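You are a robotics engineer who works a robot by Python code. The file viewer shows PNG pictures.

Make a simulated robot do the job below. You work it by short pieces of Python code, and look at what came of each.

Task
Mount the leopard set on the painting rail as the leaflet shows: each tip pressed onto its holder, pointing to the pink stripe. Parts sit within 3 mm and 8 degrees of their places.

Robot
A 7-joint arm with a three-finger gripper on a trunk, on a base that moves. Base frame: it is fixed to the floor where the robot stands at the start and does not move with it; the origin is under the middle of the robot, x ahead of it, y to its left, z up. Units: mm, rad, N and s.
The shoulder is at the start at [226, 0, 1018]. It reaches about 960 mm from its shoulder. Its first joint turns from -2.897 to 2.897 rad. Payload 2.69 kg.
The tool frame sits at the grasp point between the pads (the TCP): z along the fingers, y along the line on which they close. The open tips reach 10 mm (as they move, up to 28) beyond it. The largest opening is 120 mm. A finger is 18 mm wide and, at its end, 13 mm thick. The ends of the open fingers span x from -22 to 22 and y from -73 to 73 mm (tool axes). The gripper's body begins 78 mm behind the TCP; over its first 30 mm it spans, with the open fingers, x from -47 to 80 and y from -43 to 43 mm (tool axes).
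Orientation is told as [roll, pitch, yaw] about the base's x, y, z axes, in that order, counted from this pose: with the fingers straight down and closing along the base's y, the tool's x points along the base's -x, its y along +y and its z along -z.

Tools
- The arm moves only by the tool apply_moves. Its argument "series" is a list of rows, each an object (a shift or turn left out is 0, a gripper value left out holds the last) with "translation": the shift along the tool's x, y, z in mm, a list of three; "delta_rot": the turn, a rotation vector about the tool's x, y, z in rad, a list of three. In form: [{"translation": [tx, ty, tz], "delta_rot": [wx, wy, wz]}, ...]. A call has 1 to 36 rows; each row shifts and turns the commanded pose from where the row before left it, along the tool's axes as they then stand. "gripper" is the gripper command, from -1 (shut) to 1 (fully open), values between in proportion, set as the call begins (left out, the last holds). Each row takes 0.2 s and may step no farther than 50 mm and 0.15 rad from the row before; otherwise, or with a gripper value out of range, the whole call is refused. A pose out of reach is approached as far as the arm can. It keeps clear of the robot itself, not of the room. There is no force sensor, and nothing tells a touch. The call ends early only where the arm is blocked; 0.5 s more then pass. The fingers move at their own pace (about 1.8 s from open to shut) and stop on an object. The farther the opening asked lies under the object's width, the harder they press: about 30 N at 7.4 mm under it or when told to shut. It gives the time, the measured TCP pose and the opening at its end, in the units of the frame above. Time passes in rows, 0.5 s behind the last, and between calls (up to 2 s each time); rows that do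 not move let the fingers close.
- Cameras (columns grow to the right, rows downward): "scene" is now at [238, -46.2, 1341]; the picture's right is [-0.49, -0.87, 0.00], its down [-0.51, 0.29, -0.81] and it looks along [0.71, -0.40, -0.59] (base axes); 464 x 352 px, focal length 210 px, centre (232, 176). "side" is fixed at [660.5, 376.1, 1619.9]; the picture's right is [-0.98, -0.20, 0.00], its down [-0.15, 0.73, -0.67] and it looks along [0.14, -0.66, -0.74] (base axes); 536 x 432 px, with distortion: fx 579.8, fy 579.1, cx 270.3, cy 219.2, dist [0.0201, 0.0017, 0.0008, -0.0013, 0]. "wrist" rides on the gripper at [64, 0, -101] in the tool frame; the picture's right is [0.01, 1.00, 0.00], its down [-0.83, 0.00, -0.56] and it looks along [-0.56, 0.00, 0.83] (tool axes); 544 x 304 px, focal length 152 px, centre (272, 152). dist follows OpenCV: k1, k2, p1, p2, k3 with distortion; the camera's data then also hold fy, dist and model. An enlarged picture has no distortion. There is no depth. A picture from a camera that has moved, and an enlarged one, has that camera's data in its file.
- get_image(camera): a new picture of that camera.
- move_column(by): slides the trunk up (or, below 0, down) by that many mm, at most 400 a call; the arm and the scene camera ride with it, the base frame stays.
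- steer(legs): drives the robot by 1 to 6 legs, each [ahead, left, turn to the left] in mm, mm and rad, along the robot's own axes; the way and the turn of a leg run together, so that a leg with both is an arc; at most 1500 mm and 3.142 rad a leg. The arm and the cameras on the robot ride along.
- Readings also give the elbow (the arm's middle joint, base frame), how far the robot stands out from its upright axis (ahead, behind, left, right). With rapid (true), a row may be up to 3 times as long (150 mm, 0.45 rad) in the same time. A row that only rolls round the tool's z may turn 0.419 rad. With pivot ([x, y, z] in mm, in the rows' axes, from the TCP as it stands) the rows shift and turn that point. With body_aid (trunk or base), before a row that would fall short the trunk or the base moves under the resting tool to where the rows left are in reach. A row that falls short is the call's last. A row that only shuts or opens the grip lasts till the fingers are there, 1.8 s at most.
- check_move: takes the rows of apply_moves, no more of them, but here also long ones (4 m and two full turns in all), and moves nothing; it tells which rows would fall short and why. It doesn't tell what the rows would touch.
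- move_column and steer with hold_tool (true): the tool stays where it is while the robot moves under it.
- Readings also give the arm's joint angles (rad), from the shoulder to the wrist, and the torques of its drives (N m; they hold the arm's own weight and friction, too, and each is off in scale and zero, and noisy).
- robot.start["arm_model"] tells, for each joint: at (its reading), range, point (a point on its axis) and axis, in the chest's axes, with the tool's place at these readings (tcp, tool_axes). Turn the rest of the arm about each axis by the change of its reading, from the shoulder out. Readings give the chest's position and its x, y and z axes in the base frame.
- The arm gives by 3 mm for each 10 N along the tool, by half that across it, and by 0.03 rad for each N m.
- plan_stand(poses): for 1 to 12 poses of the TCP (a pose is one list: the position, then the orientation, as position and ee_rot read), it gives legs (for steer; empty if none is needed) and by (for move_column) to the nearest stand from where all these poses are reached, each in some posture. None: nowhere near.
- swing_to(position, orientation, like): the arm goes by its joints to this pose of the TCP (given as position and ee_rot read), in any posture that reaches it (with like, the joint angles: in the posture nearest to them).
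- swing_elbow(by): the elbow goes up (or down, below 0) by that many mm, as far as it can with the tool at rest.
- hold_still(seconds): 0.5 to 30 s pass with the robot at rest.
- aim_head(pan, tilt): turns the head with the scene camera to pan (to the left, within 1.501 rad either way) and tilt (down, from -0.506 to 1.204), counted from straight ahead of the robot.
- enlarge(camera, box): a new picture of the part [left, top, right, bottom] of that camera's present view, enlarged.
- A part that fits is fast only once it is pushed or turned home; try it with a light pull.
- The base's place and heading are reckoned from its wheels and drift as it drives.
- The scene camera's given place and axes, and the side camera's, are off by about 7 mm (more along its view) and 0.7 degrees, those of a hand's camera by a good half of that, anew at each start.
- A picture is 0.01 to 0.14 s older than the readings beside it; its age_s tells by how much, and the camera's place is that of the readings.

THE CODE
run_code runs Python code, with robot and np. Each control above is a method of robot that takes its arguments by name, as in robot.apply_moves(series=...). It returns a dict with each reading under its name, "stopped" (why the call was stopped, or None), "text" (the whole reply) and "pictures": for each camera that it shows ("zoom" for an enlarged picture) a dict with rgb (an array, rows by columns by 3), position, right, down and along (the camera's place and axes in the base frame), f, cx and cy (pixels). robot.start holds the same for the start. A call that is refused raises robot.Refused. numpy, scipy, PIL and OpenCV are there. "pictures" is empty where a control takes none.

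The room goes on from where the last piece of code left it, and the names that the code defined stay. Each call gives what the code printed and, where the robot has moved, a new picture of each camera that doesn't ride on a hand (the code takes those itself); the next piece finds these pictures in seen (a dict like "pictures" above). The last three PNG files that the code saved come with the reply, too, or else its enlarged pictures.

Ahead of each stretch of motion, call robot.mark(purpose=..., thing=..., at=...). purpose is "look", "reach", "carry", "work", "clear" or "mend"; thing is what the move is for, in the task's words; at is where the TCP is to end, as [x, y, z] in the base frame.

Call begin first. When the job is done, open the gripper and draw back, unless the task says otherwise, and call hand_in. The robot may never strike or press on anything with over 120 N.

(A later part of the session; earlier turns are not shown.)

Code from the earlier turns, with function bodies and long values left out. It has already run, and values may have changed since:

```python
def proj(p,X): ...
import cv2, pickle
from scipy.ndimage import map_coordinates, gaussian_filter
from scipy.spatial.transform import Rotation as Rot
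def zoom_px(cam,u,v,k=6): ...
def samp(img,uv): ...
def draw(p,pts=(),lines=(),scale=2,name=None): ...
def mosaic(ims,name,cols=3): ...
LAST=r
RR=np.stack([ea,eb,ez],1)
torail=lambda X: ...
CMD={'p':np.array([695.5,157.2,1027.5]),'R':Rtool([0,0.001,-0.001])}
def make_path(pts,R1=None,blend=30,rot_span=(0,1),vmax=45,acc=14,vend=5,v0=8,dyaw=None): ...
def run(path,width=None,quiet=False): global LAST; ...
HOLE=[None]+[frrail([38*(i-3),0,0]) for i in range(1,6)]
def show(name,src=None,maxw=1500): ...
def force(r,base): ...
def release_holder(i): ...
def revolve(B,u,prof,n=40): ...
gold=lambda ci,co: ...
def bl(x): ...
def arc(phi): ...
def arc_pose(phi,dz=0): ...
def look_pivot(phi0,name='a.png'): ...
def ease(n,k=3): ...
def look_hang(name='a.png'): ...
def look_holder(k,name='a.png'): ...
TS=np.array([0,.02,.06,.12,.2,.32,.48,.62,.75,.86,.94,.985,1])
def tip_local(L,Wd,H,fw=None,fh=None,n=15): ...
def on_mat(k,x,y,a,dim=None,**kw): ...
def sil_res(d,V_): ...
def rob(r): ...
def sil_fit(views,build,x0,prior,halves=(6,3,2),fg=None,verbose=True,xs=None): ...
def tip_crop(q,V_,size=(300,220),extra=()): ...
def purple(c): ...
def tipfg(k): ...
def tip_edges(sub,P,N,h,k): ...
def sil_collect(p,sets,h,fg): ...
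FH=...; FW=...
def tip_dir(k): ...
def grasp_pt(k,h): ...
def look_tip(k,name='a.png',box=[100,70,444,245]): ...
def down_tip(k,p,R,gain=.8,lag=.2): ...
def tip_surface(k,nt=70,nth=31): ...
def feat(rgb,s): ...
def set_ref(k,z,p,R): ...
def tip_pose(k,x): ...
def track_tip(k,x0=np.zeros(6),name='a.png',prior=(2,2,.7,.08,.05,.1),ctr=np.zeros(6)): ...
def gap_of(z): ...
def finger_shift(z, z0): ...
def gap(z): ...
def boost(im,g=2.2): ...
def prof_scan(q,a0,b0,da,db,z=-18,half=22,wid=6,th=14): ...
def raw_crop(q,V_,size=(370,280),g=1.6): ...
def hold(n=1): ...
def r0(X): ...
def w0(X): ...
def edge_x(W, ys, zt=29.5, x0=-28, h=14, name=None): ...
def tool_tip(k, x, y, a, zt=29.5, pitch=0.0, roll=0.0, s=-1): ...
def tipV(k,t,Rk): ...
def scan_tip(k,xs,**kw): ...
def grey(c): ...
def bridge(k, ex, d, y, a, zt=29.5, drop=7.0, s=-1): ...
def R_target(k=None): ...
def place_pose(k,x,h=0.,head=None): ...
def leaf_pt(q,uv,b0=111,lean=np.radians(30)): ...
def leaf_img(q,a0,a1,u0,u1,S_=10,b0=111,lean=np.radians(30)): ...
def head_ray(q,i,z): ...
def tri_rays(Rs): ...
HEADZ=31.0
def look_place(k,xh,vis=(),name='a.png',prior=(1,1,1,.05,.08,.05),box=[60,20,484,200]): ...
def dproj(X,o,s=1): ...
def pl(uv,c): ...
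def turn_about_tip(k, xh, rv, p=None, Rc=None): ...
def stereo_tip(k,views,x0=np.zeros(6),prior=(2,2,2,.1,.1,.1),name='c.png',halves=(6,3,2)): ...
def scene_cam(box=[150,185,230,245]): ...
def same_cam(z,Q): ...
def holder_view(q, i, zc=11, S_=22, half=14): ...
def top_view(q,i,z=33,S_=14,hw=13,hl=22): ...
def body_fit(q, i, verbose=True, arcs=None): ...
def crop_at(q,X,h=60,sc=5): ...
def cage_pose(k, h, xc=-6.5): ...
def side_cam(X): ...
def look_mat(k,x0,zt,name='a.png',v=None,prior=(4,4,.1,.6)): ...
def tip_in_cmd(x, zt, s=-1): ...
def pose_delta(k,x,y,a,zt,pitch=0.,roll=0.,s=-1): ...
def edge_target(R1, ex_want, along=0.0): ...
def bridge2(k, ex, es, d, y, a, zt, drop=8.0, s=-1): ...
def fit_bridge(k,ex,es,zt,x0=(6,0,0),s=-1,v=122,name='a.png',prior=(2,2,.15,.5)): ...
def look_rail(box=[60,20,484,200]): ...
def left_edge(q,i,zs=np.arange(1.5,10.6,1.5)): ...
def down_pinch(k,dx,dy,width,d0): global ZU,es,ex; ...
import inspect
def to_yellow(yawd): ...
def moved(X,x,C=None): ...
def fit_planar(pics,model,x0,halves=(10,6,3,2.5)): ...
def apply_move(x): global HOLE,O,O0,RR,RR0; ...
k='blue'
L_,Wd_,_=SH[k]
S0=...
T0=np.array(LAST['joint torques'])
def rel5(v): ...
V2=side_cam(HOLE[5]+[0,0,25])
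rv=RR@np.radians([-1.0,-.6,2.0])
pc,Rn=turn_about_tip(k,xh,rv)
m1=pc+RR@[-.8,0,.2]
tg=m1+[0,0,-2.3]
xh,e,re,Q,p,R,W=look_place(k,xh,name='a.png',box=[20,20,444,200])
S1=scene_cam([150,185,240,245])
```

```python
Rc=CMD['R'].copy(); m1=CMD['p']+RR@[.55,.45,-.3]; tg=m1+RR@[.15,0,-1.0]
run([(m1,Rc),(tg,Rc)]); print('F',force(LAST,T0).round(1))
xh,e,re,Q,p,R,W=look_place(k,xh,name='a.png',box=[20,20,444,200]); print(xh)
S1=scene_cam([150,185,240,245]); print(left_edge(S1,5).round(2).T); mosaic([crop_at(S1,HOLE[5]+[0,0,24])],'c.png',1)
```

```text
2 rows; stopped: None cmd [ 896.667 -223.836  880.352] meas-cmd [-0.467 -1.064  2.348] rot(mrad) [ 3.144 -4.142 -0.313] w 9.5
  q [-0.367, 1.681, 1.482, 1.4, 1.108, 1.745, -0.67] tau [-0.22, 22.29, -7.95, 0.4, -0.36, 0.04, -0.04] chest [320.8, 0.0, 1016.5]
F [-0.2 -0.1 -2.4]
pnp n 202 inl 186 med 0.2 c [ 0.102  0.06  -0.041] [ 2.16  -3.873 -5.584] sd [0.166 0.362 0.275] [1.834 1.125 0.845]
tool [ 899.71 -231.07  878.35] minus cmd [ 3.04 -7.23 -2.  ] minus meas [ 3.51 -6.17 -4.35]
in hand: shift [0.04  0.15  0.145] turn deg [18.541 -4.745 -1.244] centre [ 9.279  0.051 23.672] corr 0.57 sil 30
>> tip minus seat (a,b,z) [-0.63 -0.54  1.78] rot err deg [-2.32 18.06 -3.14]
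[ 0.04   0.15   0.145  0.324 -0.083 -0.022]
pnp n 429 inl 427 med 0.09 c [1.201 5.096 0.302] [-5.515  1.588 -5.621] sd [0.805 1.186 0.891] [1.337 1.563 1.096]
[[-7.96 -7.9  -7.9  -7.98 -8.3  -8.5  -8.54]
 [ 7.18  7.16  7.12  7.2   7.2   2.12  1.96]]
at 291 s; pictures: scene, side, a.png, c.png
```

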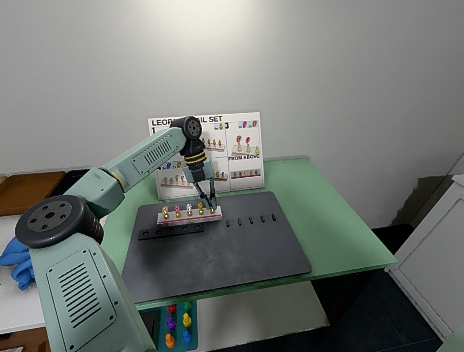

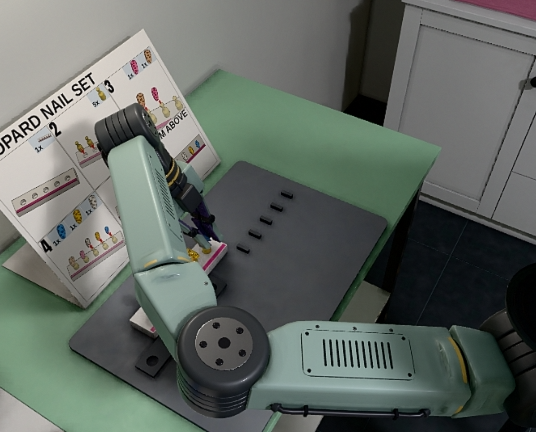

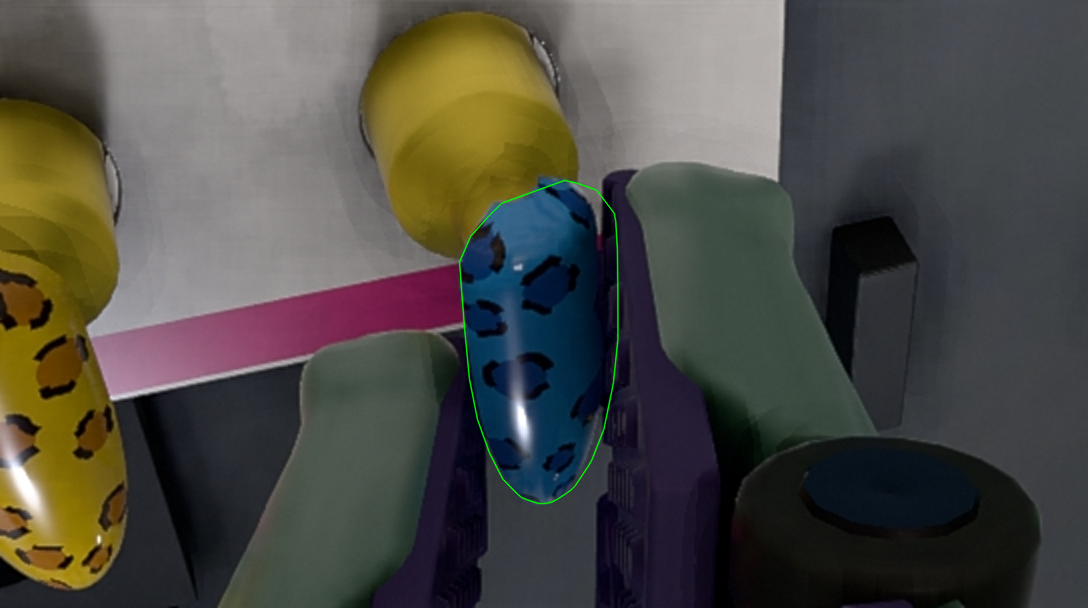

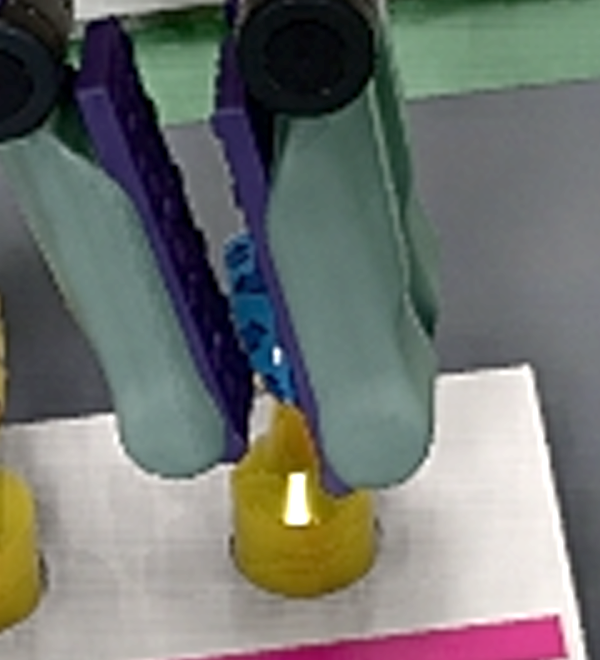

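```python
xh=scan_tip(k,[np.r_[0,dy,dz,rx,-.05,0] for rx in (.35,.5,.65) for dy in (-1,0) for dz in (0,-1)],prior=(2,2,2,.25,.12,.15))[0]
t,Rk=tip_pose(k,xh)
print('centre',rel5(t),'rot',np.degrees(RR.T@Rot.from_matrix(R@Rk@R_target().T).as_rotvec()).round(1))
for tt in (0,.12,.4,.5,.62,.75,1): print(tt,[rel5(t+Rk@[(tt-.5)*L_,sg*np.interp(tt,TS,FW)*Wd_/2,0]) for sg in(-1,1)])
V2=side_cam(HOLE[5]+[0,0,25]); mosaic([crop_at(V2,HOLE[5]+[0,0,24],h=70,sc=5)],'b.png',1)
```

```text
in hand: shift [ 0.673 -0.524 -1.304] turn deg [32.211 -5.572 -7.077] centre [ 9.912 -0.624 22.223] corr 0.77 sil 34
centre [-0.92  0.52  2.8 ] rot [-2.4 32.9 -1.5]
0 [array([-2.83, 14.57,  3.5 ]), array([ 1.37, 14.38,  0.79])]
0.12 [array([-5.87, 11.35,  5.59]), array([ 4.32, 10.9 , -0.99])]
0.4 [array([-5.99,  3.54,  5.96]), array([ 4.23,  3.09, -0.63])]
0.5 [array([-5.96,  0.75,  6.05]), array([ 4.12,  0.3 , -0.46])]
0.62 [array([-5.73, -2.61,  6.03]), array([ 3.8 , -3.03, -0.12])]
0.75 [array([-5.12, -6.27,  5.77]), array([ 3.09, -6.63,  0.48])]
1 [array([ -1.21, -13.42,   3.52]), array([ -1.01, -13.43,   3.38])]
pnp n 50 inl 50 med 0.05 c [-0.572  0.505  0.58 ] [-0.421 -0.325 -0.183] sd [1.532 1.604 1.732] [1.566 1.835 1.679]
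at 291 s; pictures: a.png, b.png
```

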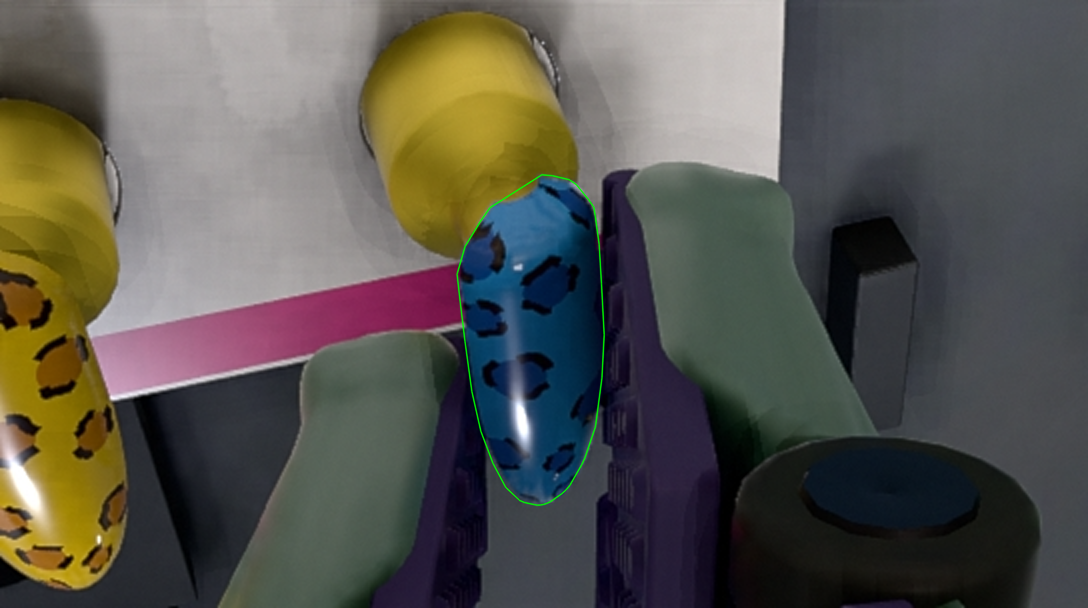

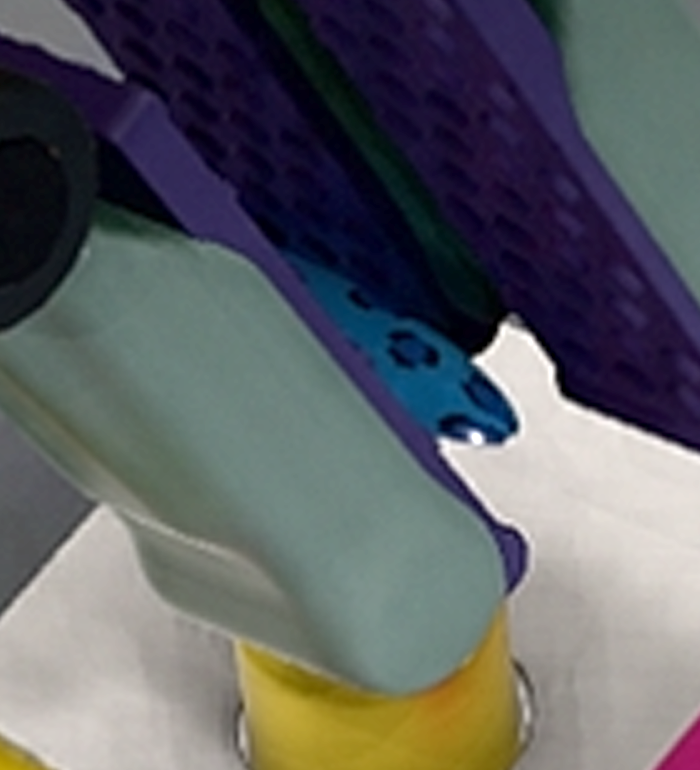

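```python
import types
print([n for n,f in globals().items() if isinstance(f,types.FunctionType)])
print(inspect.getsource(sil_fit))
import os; print(os.cpu_count())
```

```text
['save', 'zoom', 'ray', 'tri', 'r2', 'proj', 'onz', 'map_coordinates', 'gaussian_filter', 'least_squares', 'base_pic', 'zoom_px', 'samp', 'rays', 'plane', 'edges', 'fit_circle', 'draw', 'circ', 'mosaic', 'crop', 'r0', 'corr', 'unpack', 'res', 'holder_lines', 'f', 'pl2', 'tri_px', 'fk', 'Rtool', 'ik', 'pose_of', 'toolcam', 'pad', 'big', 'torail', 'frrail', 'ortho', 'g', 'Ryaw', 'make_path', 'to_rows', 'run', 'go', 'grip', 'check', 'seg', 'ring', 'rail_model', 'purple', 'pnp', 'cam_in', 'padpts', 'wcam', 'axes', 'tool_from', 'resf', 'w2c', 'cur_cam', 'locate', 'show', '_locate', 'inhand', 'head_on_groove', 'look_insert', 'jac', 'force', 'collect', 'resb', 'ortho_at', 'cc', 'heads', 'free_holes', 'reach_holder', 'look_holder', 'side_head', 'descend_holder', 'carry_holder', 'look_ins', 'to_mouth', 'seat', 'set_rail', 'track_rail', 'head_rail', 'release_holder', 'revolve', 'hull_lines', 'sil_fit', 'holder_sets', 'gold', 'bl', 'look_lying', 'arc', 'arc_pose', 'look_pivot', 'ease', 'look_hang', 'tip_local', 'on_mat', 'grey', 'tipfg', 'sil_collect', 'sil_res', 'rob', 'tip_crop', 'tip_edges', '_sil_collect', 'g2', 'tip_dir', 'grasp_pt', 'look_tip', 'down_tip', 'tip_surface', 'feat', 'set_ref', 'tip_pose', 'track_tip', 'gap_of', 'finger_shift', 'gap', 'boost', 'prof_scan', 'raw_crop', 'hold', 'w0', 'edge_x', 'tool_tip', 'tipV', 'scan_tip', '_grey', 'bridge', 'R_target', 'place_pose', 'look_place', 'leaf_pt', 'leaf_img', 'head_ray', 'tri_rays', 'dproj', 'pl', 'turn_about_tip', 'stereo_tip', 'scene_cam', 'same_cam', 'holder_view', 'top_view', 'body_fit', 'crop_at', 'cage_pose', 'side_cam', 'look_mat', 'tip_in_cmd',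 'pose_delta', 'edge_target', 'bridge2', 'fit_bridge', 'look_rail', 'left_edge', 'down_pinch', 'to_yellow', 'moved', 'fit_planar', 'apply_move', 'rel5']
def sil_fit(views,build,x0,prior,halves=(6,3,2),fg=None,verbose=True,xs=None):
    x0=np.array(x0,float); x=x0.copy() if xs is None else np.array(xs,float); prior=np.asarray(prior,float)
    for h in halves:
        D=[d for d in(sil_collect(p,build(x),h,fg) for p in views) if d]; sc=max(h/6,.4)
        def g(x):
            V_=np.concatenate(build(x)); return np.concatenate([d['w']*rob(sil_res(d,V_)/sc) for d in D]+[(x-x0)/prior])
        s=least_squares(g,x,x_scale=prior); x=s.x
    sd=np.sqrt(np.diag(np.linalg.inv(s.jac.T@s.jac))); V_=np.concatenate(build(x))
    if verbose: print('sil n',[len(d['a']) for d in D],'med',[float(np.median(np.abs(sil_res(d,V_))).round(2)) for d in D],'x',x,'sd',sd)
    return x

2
at 291 s; pictures: none, as the robot has not moved
```

```python
Z1=same_cam(zoom_px('wrist',270,100),Q); Z2=same_cam(zoom_px('wrist',270,122),Q)
mosaic([boost(cv2.resize(Z1['rgb'],None,fx=2,fy=2,interpolation=cv2.INTER_CUBIC),1.6)],'a.png',1)
```

```text
at 291 s; pictures: a.png
```

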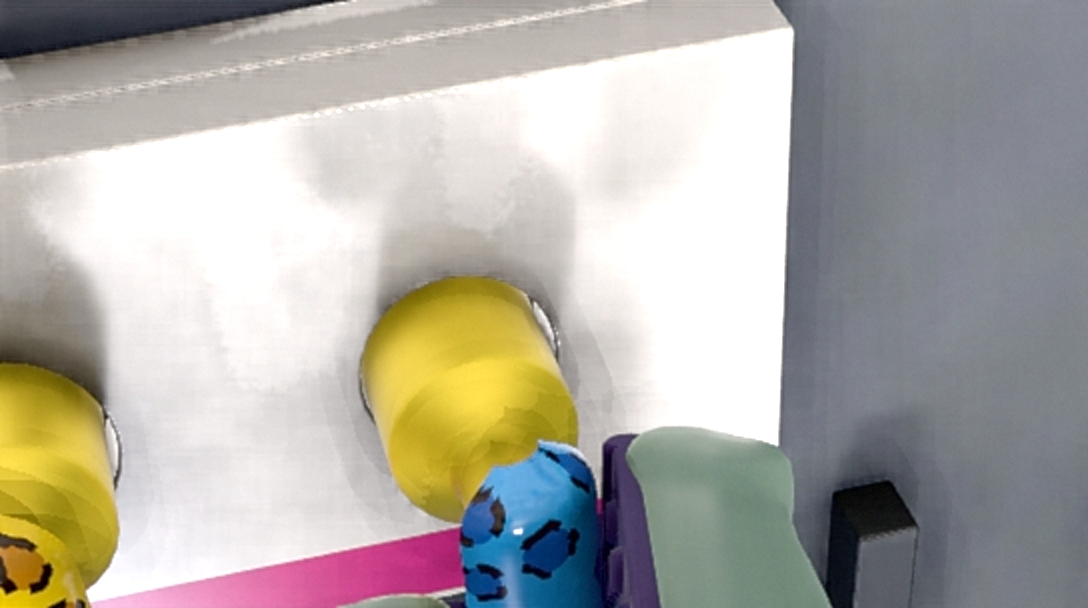

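```python
def hb(x): 
    B=HOLE[5]+RR@[x[0],x[1],0]; u=RR@np.array([x[2],x[3],1.]); return [np.concatenate(revolve(B,u,[(0,x[4]),(x[5],x[4])],n=72))]
Z3=same_cam(zoom_px('wrist',270,116),Q)
for views in ([Z3],[Z3,S1],[Z3,S1,V2]):
    xhd=sil_fit(views,hb,[-.4,0,0,0,7.7,10.9],[1,1,.06,.06,.3,.5],halves=(10,5,3),fg=gold)
    print('head at',(xhd[:2]+31*xhd[2:4]).round(2))
uv=proj(Z3,hb(xhd)[0]); h=cv2.convexHull(uv.astype(np.float32),returnPoints=False)[:,0]; z2=dict(Z3); z2['rgb']=boost(Z3['rgb'],1.3); draw(z2,lines=[(uv[np.r_[h,h[0]]],(0,255,0))],name='a.png')
t,Rk=tip_pose(k,xh); Cw=p+R@t; Rw=R@Rk
def tb(x): return [tipV(k,Cw+RR@x[:3],Rot.from_rotvec(RR@x[3:]).as_matrix()@Rw)]
xt=sil_fit([Z2,V2],tb,np.zeros(6),(1,1,1,.04,.04,.03),fg='blue',halves=(6,3,2)); print(torail(Cw)-[76,0,31]+xt[:3],np.degrees(xt[3:]))
mosaic([boost(tip_crop(q,tb(xt)[0],size=(480,560)),1.4) for q in (Z2,V2,S1)],'b.png',3)
for v in ([9,0,25.5],[9,-4.75,27],[9,-4.75,24],[9,-4.75,18],[9,4.75,27],[9,4.75,24]): print(v,(torail(p+R@np.array(v,float))-[76,0,31]).round(2))
```

```text
sil n [81] med [0.36] x [-0.361  1.378  0.018 -0.091  7.855 11.475] sd [0.068 0.191 0.011 0.037 0.034 0.2  ]
head at [ 0.19 -1.45]
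sil n [82, 53] med [0.4, 1.99] x [-0.364  1.337  0.017 -0.086  7.866 11.481] sd [0.067 0.189 0.011 0.037 0.034 0.193]
head at [ 0.18 -1.32]
sil n [66, 56, 49] med [1.03, 0.76, 0.89] x [-0.335  0.216 -0.013 -0.001  8.296 10.148] sd [0.064 0.152 0.012 0.031 0.036 0.202]
head at [-0.73  0.18]
sil n [34, 22] med [0.22, 0.79] x [-0.024  0.153 -0.101 -0.017  0.053  0.009] sd [0.047 0.103 0.148 0.013 0.015 0.004]
[-1.542  0.677  2.696] [-0.968  3.01   0.518]
[9, 0, 25.5] [-0.33 -1.33  0.13]
[9, -4.75, 27] [-4.6  -1.46 -2.42]
[9, -4.75, 24] [-5.25 -0.6   0.38]
[9, -4.75, 18] [-6.54  1.13  5.98]
[9, 4.75, 27] [ 4.6  -2.06 -0.12]
[9, 4.75, 24] [ 3.95 -1.2   2.68]
at 291 s; pictures: a.png, b.png
```

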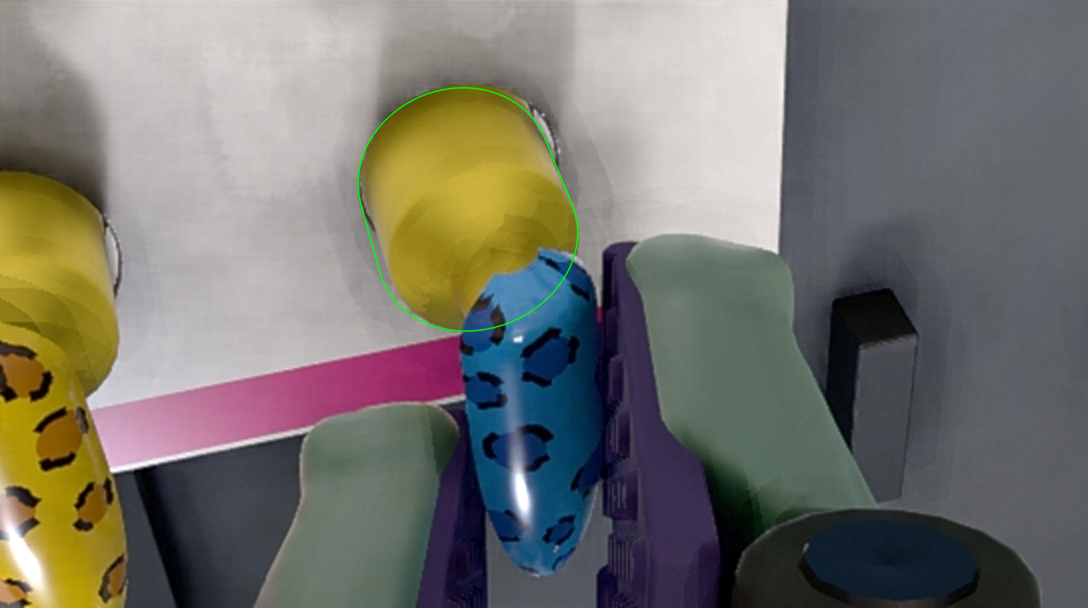

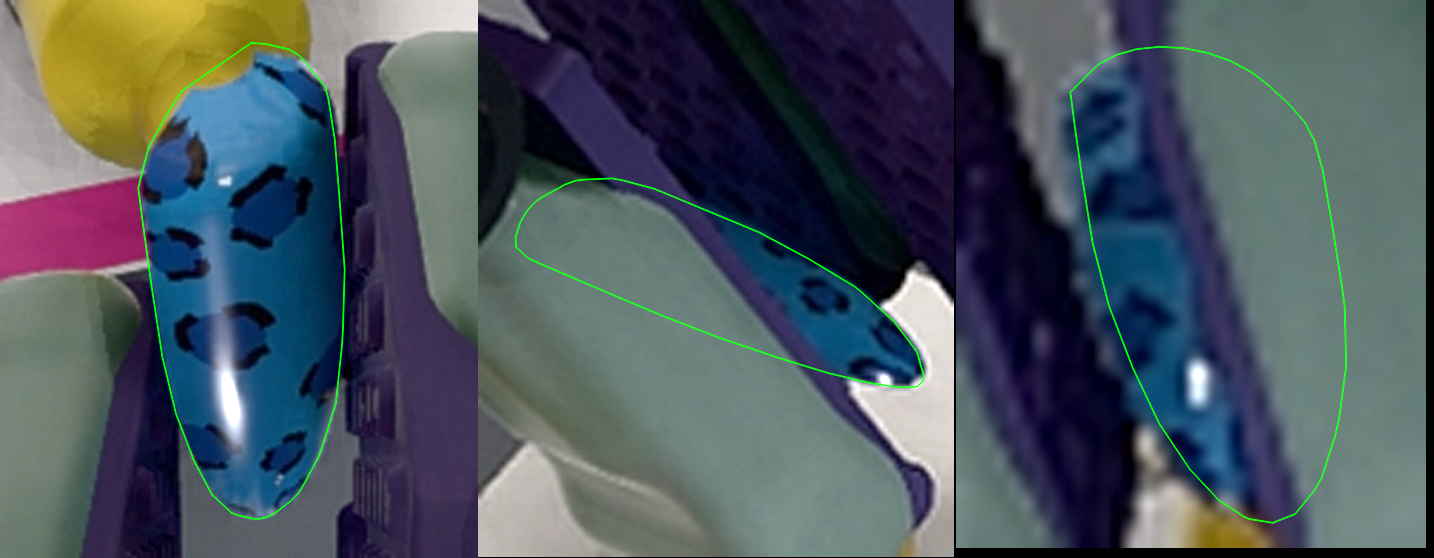

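```python
Wq=same_cam(W,Q)
def hb2(i,x,r_,h_): 
    B=HOLE[i]+RR@[x[0],x[1],0]; u=RR@np.array([x[2],x[3],1.]); return [np.concatenate(revolve(B,u,[(0,r_),(h_,r_)],n=72))]
for i in (2,3,4):
    xx=sil_fit([Wq],lambda x:hb2(i,[x[0],x[1],0,0],x[2],x[3]),[-.4,0,7.8,10.9],[1,1,.3,1],halves=(10,5,3),fg=gold)
    xx=sil_fit([S1],lambda x:hb2(i,[x[0],x[1],0,0],x[2],x[3]),[-.4,0,7.8,10.9],[1,1,.3,1],halves=(6,4,3),fg=gold)
print('h5')
for h_ in (10.9,11.5,12):
    xx=sil_fit([Wq],lambda x:hb2(5,x,x[4],h_),[-.4,0,0,0,7.85],[1,1,.08,.08,.1],halves=(10,5,3),fg=gold); print(h_,'head at',(xx[:2]+31*xx[2:4]).round(2))
xx=sil_fit([S1],lambda x:hb2(5,[x[0],x[1],0,0],x[2],x[3]),[-.4,0,7.8,10.9],[1,1,.3,1],halves=(6,4,3),fg=gold)
mosaic([crop_at(S1,HOLE[4]+[0,0,12],h=40,sc=7),crop_at(S1,HOLE[5]+[0,0,12],h=40,sc=7)],'a.png',2)
```

```text
sil n [75] med [0.3] x [ 1.093  0.191  7.917 11.394] sd [0.068 0.069 0.021 0.129]
sil n [70] med [0.2] x [ 0.116 -0.79   8.036 10.93 ] sd [0.128 0.258 0.132 0.494]
sil n [60] med [0.3] x [ 0.737  1.647  7.853 12.248] sd [0.095 0.15  0.03  0.258]
sil n [71] med [0.2] x [-0.295 -0.685  8.08  11.576] sd [0.135 0.259 0.147 0.519]
sil n [46] med [0.48] x [ 0.266  1.698  7.861 12.201] sd [0.068 0.294 0.051 0.473]
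sil n [69] med [0.21] x [-0.502 -0.738  7.998 11.397] sd [0.136 0.261 0.142 0.535]
h5
sil n [81] med [0.39] x [-0.363  1.638  0.026 -0.147  7.887] sd [0.072 0.203 0.012 0.038 0.028]
10.9 head at [ 0.43 -2.92]
sil n [85] med [0.41] x [-0.398  1.584  0.026 -0.125  7.844] sd [0.07  0.203 0.011 0.037 0.025]
11.5 head at [ 0.42 -2.28]
sil n [84] med [0.52] x [-0.354  1.425  0.016 -0.073  7.81 ] sd [0.073 0.185 0.011 0.034 0.026]
12 head at [ 0.14 -0.83]
sil n [53] med [0.25] x [-0.36  -0.732  8.1   11.144] sd [0.198 0.291 0.182 0.69 ]
at 291 s; pictures: a.png
```

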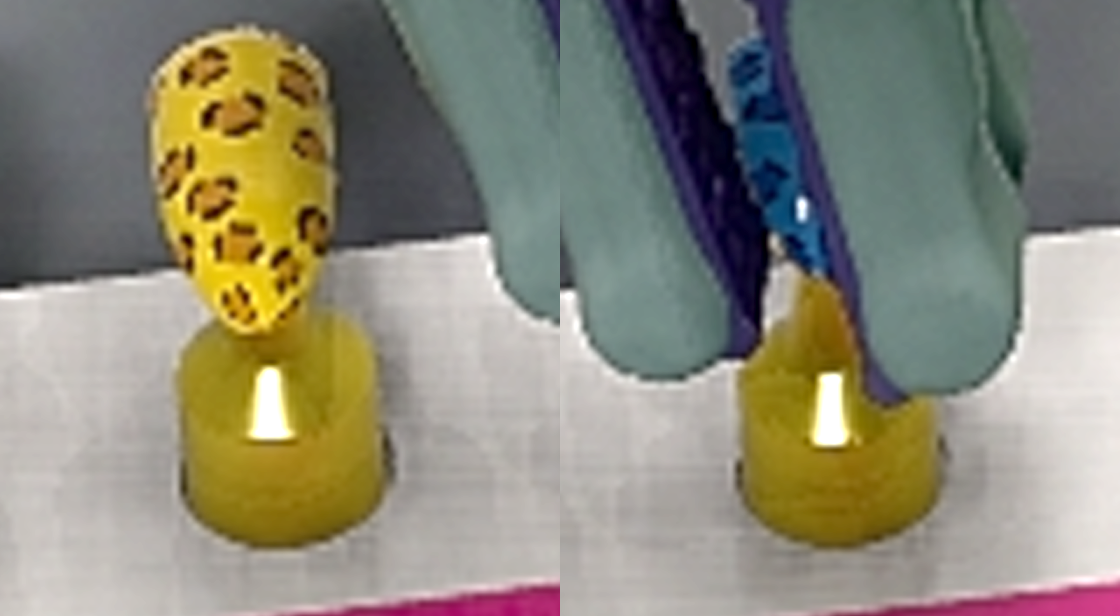

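```python
def rect(q,i,res=.05):
    d=HOLE[i]-q['position']; d[2]=0; d/=np.linalg.norm(d); s_=np.cross(d,[0,0,1.])
    u=np.arange(-14,14,res); zz=np.arange(26,-14,-res); X_=HOLE[i]+u[None,:,None]*s_+zz[:,None,None]*np.array([0,0,1.])
    return samp(gaussian_filter(q['rgb'].astype(float),(.3,.3,0)),proj(q,X_)),u,zz
ims=[]
for q in (S0,S1):
    for i in (4,5):
        A_,u,zz=rect(q,i); ims.append(boost(np.clip(A_,0,255).astype(np.uint8),1.2))
        hl=np.clip(A_[...,2]-90,0,None)*((zz>0)&(zz<14))[:,None]*(np.abs(u)<4)[None]
        g_=(A_[...,0]+A_[...,1]-2*A_[...,2])/(A_.sum(-1)+10); col=g_[:,np.abs(u)<2].mean(1); th=.5*np.median(col[(zz<-2)&(zz>-6)]); jb=np.nonzero((col>th)&(zz<0))[0][-1]
        print(i,'highlight u',(hl.sum(0)@u/hl.sum()).round(2),'z',(hl.sum(1)@zz/hl.sum()).round(2),'bottom',zz[jb].round(2))
mosaic(ims,'a.png',4); show('a.png'); d=HOLE[5]-S1['position']; print(np.degrees(np.arctan2(-d[2],np.hypot(*d[:2]))), RR.T@d)
```

```text
4 highlight u -1.19 z 7.15 bottom -8.7
5 highlight u -1.27 z 6.47 bottom -8.75
4 highlight u -1.2 z 7.15 bottom -8.65
5 highlight u -0.98 z 6.53 bottom -8.85
45.89623826024241 [  35.708  507.397 -524.819]
at 291 s; pictures: a.png
```

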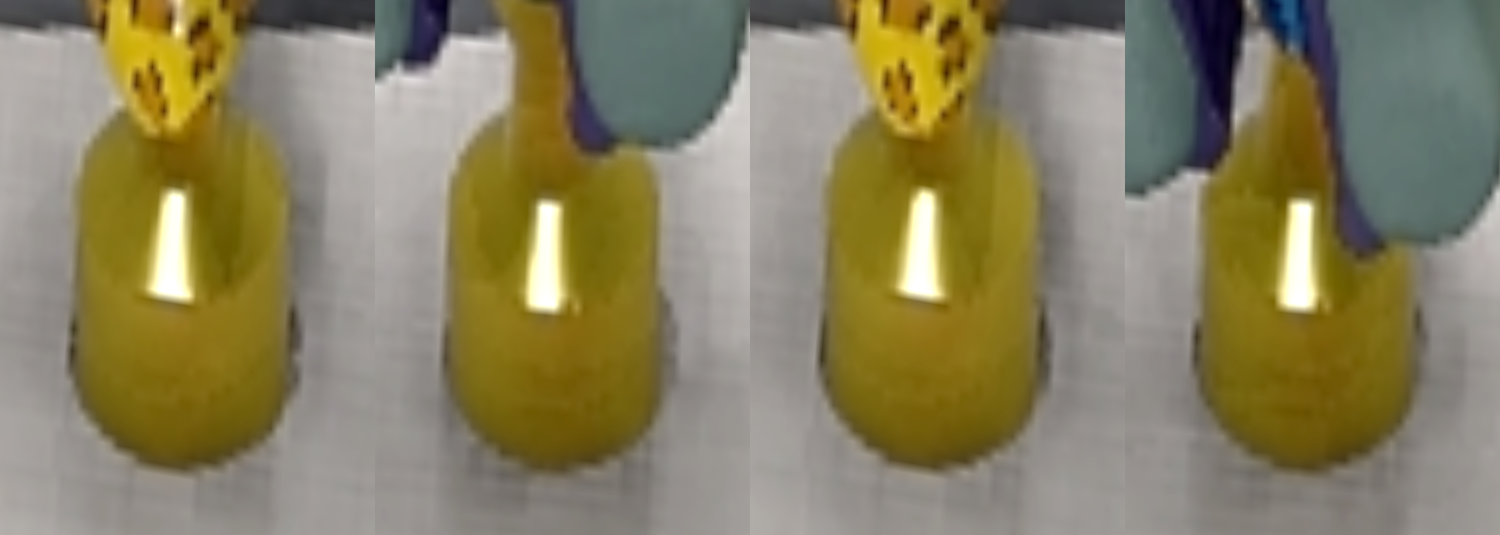

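```python
import time
Rh=(RR.T@R).astype(np.float32); ph=(torail(p)-[76,0,31]).astype(np.float32); Rt0=RR.T@Rw; Ct0=torail(Cw)-[76,0,31]
Lb,Wb,Hb=28.,12.2,4.0
ts_=np.r_[0,.02,.06,.12,.2,.28,np.arange(.34,.68,.022),.72,.78,.86,.94,1.]
fw_=np.interp(ts_,TS,FW); fh_=np.interp(ts_,TS,FH)
PT=np.concatenate([np.stack([(ts_-.5)*Lb,fw_*Wb/2*np.cos(a_),fh_*Hb*np.sin(a_)],1) for a_ in np.radians([0,180,25,45,65,155])]).astype(np.float32)
th_=np.linspace(0,2*np.pi,24,endpoint=False); HE=np.stack([5*np.cos(th_),5*np.sin(th_),0*th_],1).astype(np.float32)
def sim(par,T=.42,dt=1.25e-4,t0=.06):
    f4=lambda v:np.asarray(v,np.float32); N=len(par['mu']); mu=f4(par['mu']); cm=f4(np.stack([(par['tc']-.5)*Lb,0*mu,0*mu+1.5],1)); hd=f4(np.stack([0*mu-.33,par['hb'],0*mu-.45],1))
    P=PT[None]-cm[:,None]; Rb=np.repeat(f4(Rt0)[None],N,0); x=f4(Ct0)+np.einsum('nij,nj->ni',Rb,cm)+f4([.3,0,.1]); v=np.zeros((N,3),np.float32); w=v.copy(); Ib=f4([9.5,47,55])
    vh=f4(par['vh']); gf=f4(par['gf']); vo=f4(par['vo']); th=f4(par['th']); mxp=np.zeros(N)
    for s in range(int(T/dt)):
        tt=s*dt-t0; g=np.minimum(9.7+vo*max(tt,0),gf); gd=np.where((g<gf)&(tt>0),vo,0); mv=((tt>0)&(tt<th))[:,None]; hp=ph+vh*np.clip(tt,0,th)[:,None]
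        r=P@Rb.transpose(0,2,1); X=r+x[:,None]; U=(X-hp[:,None])@Rh; I_,Rr,Nn,D_,Vo,G_=[],[],[],[],[],[]
        def add(i,rr,n,d,vv,gi):
            if len(i): I_.append(i);Rr.append(rr);Nn.append(n);D_.append(d);Vo.append(vv);G_.append(i*4+gi)
        dl=-g[:,None]/2-U[...,1]; i,j=np.nonzero((dl>0)&(dl<3)&(np.abs(U[...,0])<9)&(U[...,2]<27.5))
        if len(i):
            dd=np.stack([dl[i,j],9-U[i,j,0],27.5-U[i,j,2]],1); m=dd.argmin(1); add(i,r[i,j],Rh.T[[1,0,2]][m],dd.min(1),(vh*mv)[i]-gd[i,None]/2*Rh[:,1],0)
        dr=U[...,1]-g[:,None]/2; i,j=np.nonzero((dr>0)&(dr<3)&(np.abs(U[...,0])>4)&(np.abs(U[...,0])<22)&(U[...,2]<27.5))
        if len(i):
            dd=np.stack([dr[i,j],np.abs(U[i,j,0])-4,27.5-U[i,j,2]],1); m=dd.argmin(1); n=np.array([-Rh[:,1],-Rh[:,0],Rh[:,2]])[m]; add(i,r[i,j],n,dd.min(1),(vh*mv)[i]+gd[i,None]/2*Rh[:,1],1)
        Y=X-hd[:,None]; rho=np.hypot(Y[...,0],Y[...,1]); i,j=np.nonzero((Y[...,2]<0)&(Y[...,2]>-3)&(rho<5)&(-Y[...,2]<5-rho))
        add(i,r[i,j],np.tile(f4([0,0,1]),(len(i),1)),-Y[i,j,2],np.zeros((len(i),3),np.float32),2)
        rE=HE[None]+(hd-x)[:,None]; B=rE@Rb+cm[:,None]; hw=np.interp(B[...,0]/Lb+.5,TS,FW,0,0)*Wb/2; i,j=np.nonzero((B[...,2]>0)&(B[...,2]<1)&(np.abs(B[...,1])<hw-B[...,2]))
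        add(i,rE[i,j],Rb[i,:,2],B[i,j,2],np.zeros((len(i),3),np.float32),3)
        F=np.zeros((N,3),np.float32); F[:,2]=-9810; Tq=np.zeros((N,3),np.float32)
        if I_:
            i=np.concatenate(I_);rr=np.concatenate(Rr);n=np.concatenate(Nn);d=np.concatenate(D_);gi=np.concatenate(G_); cnt=np.bincount(gi,minlength=4*N)[gi]
            vr=v[i]+np.cross(w[i],rr)-np.concatenate(Vo); vn=(vr*n).sum(1); fn=np.maximum(2.5e5*d-450*vn,0)/cnt; vt=vr-vn[:,None]*n
            f=fn[:,None]*n-(np.minimum(mu[i]*fn/(np.linalg.norm(vt,axis=1)+1e-6),1200/cnt))[:,None]*vt
            np.add.at(F,i,f); np.add.at(Tq,i,np.cross(rr,f))
        v+=dt*F; wb=np.einsum('nji,nj->ni',Rb,w); wb+=dt*(np.einsum('nji,nj->ni',Rb,Tq)-np.cross(wb,wb*Ib))/Ib; w=np.einsum('nij,nj->ni',Rb,wb).astype(np.float32)
        x+=dt*v; Rb=(Rot.from_rotvec(dt*w).as_matrix()@Rb).astype(np.float32); mxp=np.maximum(mxp,np.abs(Rb[:,2,0]))
        if s==int(t0/dt)-1: pre=np.degrees(np.arcsin(np.clip(Rb[:,2,0],-1,1)))
    C=x-np.einsum('nij,nj->ni',Rb,cm)-hd
    return dict(C=C,tilt=np.degrees(np.arccos(np.clip(Rb[:,2,2],-1,1))),yaw=np.degrees(np.arctan2(Rb[:,0,0],-Rb[:,1,0])),mxp=np.degrees(np.arcsin(np.clip(mxp,0,1))),pre=pre)
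def mk(gf,vh=(0,0,0),th=.15,vo=60):
    g=[(m_,tc,hb_) for m_ in (.3,.45,.8) for tc in (.43,.5) for hb_ in (-.8,.2,1.2)]; g=np.array(g); n=len(g)
    return dict(mu=g[:,0],tc=g[:,1],hb=g[:,2],gf=np.full(n,gf),vh=np.tile(vh,(n,1)),th=np.full(n,th),vo=np.full(n,vo))
def cat(ps): return {k_:np.concatenate([q[k_] for q in ps]) for k_ in ps[0]}
def report(names,ps,**kw):
    t_=time.time(); o=sim(cat(ps),**kw); n=len(ps[0]['mu'])
    for j,nm in enumerate(names):
        sl=slice(j*n,(j+1)*n); fell=o['C'][sl,2]<-3
        print(nm,'fell',''.join('X' if f_ else '.' for f_ in fell),'\n  a',o['C'][sl,0].clip(-9,9).round(1),'\n  b',o['C'][sl,1].clip(-9,9).round(1),'\n  tilt',o['tilt'][sl].round(),'\n  yaw',o['yaw'][sl].round(),'\n  maxpitch',o['mxp'][sl].round())
    print('pre',o['pre'][:n].round(1),'took',time.time()-t_)
np.set_printoptions(linewidth=200)
report(['12.7','17'],[mk(12.7),mk(17)])
```

```text
12.7 fell ............X..... 
  a [-0.3 -0.1  0.1  0.1  0.3  0.3 -0.2 -0.2 -0.1 -0.1 -0.1 -0.  -4.9 -0.4 -0.5 -0.6 -0.6 -0.5] 
  b [ 1.5  0.3 -0.7  1.3  0.3 -0.7  1.6  0.5 -0.7  1.3  0.2 -0.8  9.   0.2 -0.9  1.1 -0.  -1. ] 
  tilt [  1.   0.   0.   0.   0.   0.   1.   0.   0.   0.   0.   0. 126.   0.   0.   0.   0.   0.] 
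  yaw [  -1.    1.    2.    1.   -0.    0.    4.    6.    6.   -0.    1.    1. -173.   11.   10.    3.    2.    2.] 
  maxpitch [10.  7.  4.  4.  3.  3. 10.  9.  5.  3.  3.  3. 85. 13. 11.  8.  4.  5.]
17 fell ............X..... 
  a [-0.3 -0.1  0.1  0.1  0.3  0.3 -0.2 -0.2 -0.1 -0.1 -0.1 -0.  -4.2 -0.6 -0.7 -1.5 -1.5 -1.5] 
  b [ 1.5  0.3 -0.7  1.3  0.3 -0.7  1.6  0.5 -0.7  1.3  0.2 -0.8  9.   0.3 -1.   1.2  0.1 -0.9] 
  tilt [  1.   0.   0.   0.   0.   0.   1.   0.   0.   0.   0.   0. 125.   0.   0.   0.   0.   0.] 
  yaw [  -1.    1.    2.    1.   -0.    0.    4.    6.    6.   -0.    1.    1. -159.    9.   10.    2.    0.    0.] 
  maxpitch [10.  7.  4.  4.  3.  3. 10.  9.  5.  3.  3.  3. 89. 13. 11.  5.  4.  5.]
pre [ 6.9  5.2  3.2  3.  -0.6 -1.4  7.4  6.2  3.6 -0.9 -1.9 -1.8 11.5  7.8  4.8 -3.3 -2.7 -3.1] took 11.524232864379883
at 291 s; pictures: none, as the robot has not moved
```

```python
report(['down','down,+a','down,-a','down,+b','down,-b','slow'],[mk(13,(0,0,-7)),mk(13,(6,0,-7)),mk(13,(-6,0,-7)),mk(13,(0,6,-7)),mk(13,(0,-6,-7)),mk(13,vo=15)],T=.46)
```

```text
down fell ............X..... 
  a [-0.4 -0.2  0.   0.1  0.2  0.2 -0.2 -0.2 -0.1 -0.1 -0.1 -0.  -6.5 -0.7 -0.8 -0.9 -0.9 -0.8] 
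  b [ 1.5  0.3 -0.7  1.3  0.3 -0.7  1.5  0.5 -0.7  1.3  0.2 -0.8  9.   0.3 -0.9  1.2  0.1 -1. ] 
  tilt [  1.   0.   0.   0.   0.   0.   1.   0.   0.   0.   0.   0. 111.   0.   0.   0.   0.   0.] 
  yaw [  -2.    1.    2.    1.   -0.    0.    2.    6.    5.   -1.    1.    1. -173.    8.    8.    1.    1.    1.] 
  maxpitch [10.  7.  4.  4.  3.  3. 10.  9.  5.  3.  3.  3. 86. 13. 11.  5.  4.  5.]
down,+a fell ............X..... 
  a [-0.   0.   0.2  0.2  0.4  0.4  0.1 -0.   0.1  0.   0.   0.1 -1.8 -0.1  0.  -0.   0.1  0.1] 
  b [ 1.6  0.3 -0.7  1.3  0.3 -0.7  1.7  0.6 -0.7  1.3  0.2 -0.9  8.8  0.3 -0.9  1.2  0.1 -0.9] 
  tilt [ 1.  0.  0.  0.  0.  0.  0.  1.  0.  0.  0.  0. 98.  0.  0.  0.  0.  0.] 
  yaw [ -0.   2.   3.   2.  -0.   0.   6.   7.   7.   0.   1.   1. 178.   9.  12.   1.   2.   2.] 
  maxpitch [10.  8.  4.  4.  3.  3. 11. 10.  6.  3.  3.  3. 88. 15. 12.  5.  4.  5.]
down,-a fell ............X..... 
  a [-0.6 -0.4 -0.2 -0.2 -0.2 -0.2 -0.4 -0.4 -0.3 -0.3 -0.3 -0.2 -8.4 -0.8 -0.9 -1.3 -1.4 -1.4] 
  b [ 1.5  0.2 -0.7  1.3  0.3 -0.7  1.5  0.5 -0.7  1.3  0.2 -0.8  9.   0.3 -1.   1.2  0.1 -0.9] 
  tilt [ 0.  0.  0.  0.  0.  0.  1.  0.  0.  0.  0.  0. 28.  0.  0.  0.  0.  0.] 
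  yaw [  -3.   -0.    1.    1.   -0.    0.   -0.    5.    4.   -1.    0.    1. -169.    7.    8.    1.    1.    1.] 
  maxpitch [ 9.  7.  4.  4.  3.  3. 10.  9.  5.  3.  3.  3. 81. 12. 10.  5.  4.  5.]
down,+b fell ............X..... 
  a [-0.4 -0.2  0.   0.1  0.2  0.2 -0.2 -0.2 -0.1 -0.1 -0.1 -0.1 -7.5 -0.7 -0.6 -0.8 -0.8 -0.8] 
  b [ 1.5  0.3 -0.7  1.3  0.3 -0.6  1.5  0.6 -0.7  1.3  0.2 -0.8  9.   0.4 -0.9  1.6  0.5 -0.5] 
  tilt [ 1.  0.  0.  0.  0.  0.  1.  0.  0.  0.  0.  0. 66.  0.  0.  0.  0.  0.] 
  yaw [  -2.    1.    1.    1.   -1.   -0.    1.    6.    5.   -1.    0.    0. -159.    3.    8.   -4.   -4.   -4.] 
  maxpitch [10.  7.  4.  4.  3.  3. 10.  9.  5.  3.  3.  3. 88. 13. 12.  6.  4.  5.]
down,-b fell ............X..... 
  a [-0.4 -0.2  0.   0.   0.2  0.2 -0.2 -0.3 -0.1 -0.1 -0.2 -0.1 -5.5 -0.6 -0.7 -1.  -0.9 -0.9] 
  b [ 1.5  0.3 -0.7  1.3  0.3 -0.7  1.6  0.5 -0.8  1.2  0.2 -0.9  9.   0.2 -1.   0.8 -0.4 -1.4] 
  tilt [ 1.  0.  0.  0.  0.  0.  1.  0.  0.  0.  0.  0. 89.  0.  0.  0.  0.  0.] 
  yaw [  -1.    1.    2.    1.   -0.    0.    4.    6.    5.   -0.    1.    1. -168.    9.   11.    6.    6.    6.] 
  maxpitch [ 9.  7.  4.  4.  3.  3. 10.  9.  5.  3.  3.  3. 86. 12. 12.  6.  4.  5.]
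slow fell X................. 
  a [-0.   0.1  0.2  0.2  0.1  0.1 -0.2  0.1  0.1  0.1  0.1  0.2 -0.5 -0.4 -0.1 -0.7 -0.7 -0.7] 
  b [ 9.   0.4 -0.8  1.1  0.  -1.   1.7  0.4 -0.8  1.1  0.  -1.2  1.4 -0.  -1.2  1.  -0.  -1. ] 
  tilt [82.  0.  0.  0.  0.  0.  1.  0.  0.  0.  0.  0.  1.  0.  0.  0.  0.  0.] 
  yaw [-9.  1.  2.  2.  2.  3.  1.  2.  3.  2.  2.  4. 10.  9. 11.  3.  2.  2.] 
  maxpitch [82. 12.  8.  6.  3.  3. 20. 13.  9.  7.  3.  4. 29. 18. 12.  5.  4.  5.]
pre [ 6.9  5.2  3.2  3.  -0.6 -1.4  7.4  6.2  3.6 -0.9 -1.9 -1.8 11.5  7.8  4.8 -3.3 -2.7 -3.1] took 25.94228768348694
at 291 s; pictures: none, as the robot has not moved
```

```python
robot.mark(purpose='mend',thing='blue tip',at=[float(v) for v in CMD['p']])
run(hold(1),width=14.0); print('F',force(LAST,T0).round(1))
xh=scan_tip(k,[np.r_[dx,dy,dz,rx,0,0] for rx in (0,.25) for dy in (-1,.3) for dz,dx in ((0,0),(1.5,.5))],prior=(2,2,2,.25,.12,.15))[0]
xh,e,re,Q,p,R,W=look_place(k,xh,name='a.png',box=[20,20,444,200]); print(xh)
S1=scene_cam([150,185,240,245]); print(left_edge(S1,5).round(2).T); V2=side_cam(HOLE[5]+[0,0,25]); mosaic([crop_at(S1,HOLE[5]+[0,0,24]),crop_at(V2,HOLE[5]+[0,0,24],h=70,sc=5)],'c.png',2)
```

```text
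1 rows; stopped: None cmd [ 896.667 -223.836  880.352] meas-cmd [ 0.133 -0.364  0.548] rot(mrad) [ 3.144 -4.142 -0.313] w 13.7
  q [-0.368, 1.679, 1.482, 1.401, 1.11, 1.744, -0.67] tau [-0.02, 23.97, -8.68, 0.23, -0.62, 0.16, -0.03] chest [321.0, 0.0, 1016.4]
F [-0.3  0.1  0.5]
in hand: shift [ 0.668 -0.219  1.82 ] turn deg [ 1.733 -0.975  0.766] centre [ 9.908 -0.318 25.347] corr 0.75 sil 71
pnp n 208 inl 188 med 0.25 c [-0.548 -0.607  0.47 ] [ 2.412 -3.842 -5.788] sd [0.166 0.347 0.266] [1.763 1.119 0.824]
tool [ 899.66 -231.    877.07] minus cmd [ 2.99 -7.16 -3.28] minus meas [ 2.86 -6.8  -3.83]
in hand: shift [ 0.656 -0.222  1.85 ] turn deg [ 1.745 -0.977  0.765] centre [ 9.896 -0.321 25.377] corr 0.75 sil 72
>> tip minus seat (a,b,z) [-0.6  -0.49 -1.35] rot err deg [-0.65  1.18  0.32]
[ 0.656 -0.222  1.85   0.03  -0.017  0.013]
pnp n 426 inl 425 med 0.09 c [1.334 5.043 0.47 ] [-5.391  1.804 -5.605] sd [0.817 1.207 0.903] [1.369 1.584 1.108]
[[-7.98 -7.94 -7.94 -7.96 -8.02 -8.02 -8.  ]
 [ 7.2   7.16  6.76  5.2   4.34  4.12  4.1 ]]
pnp n 51 inl 51 med 0.05 c [-0.557  0.49   0.534] [-0.434 -0.32  -0.188] sd [1.551 1.631 1.738] [1.558 1.794 1.575]
at 291 s; pictures: scene, side, a.png, c.png
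```

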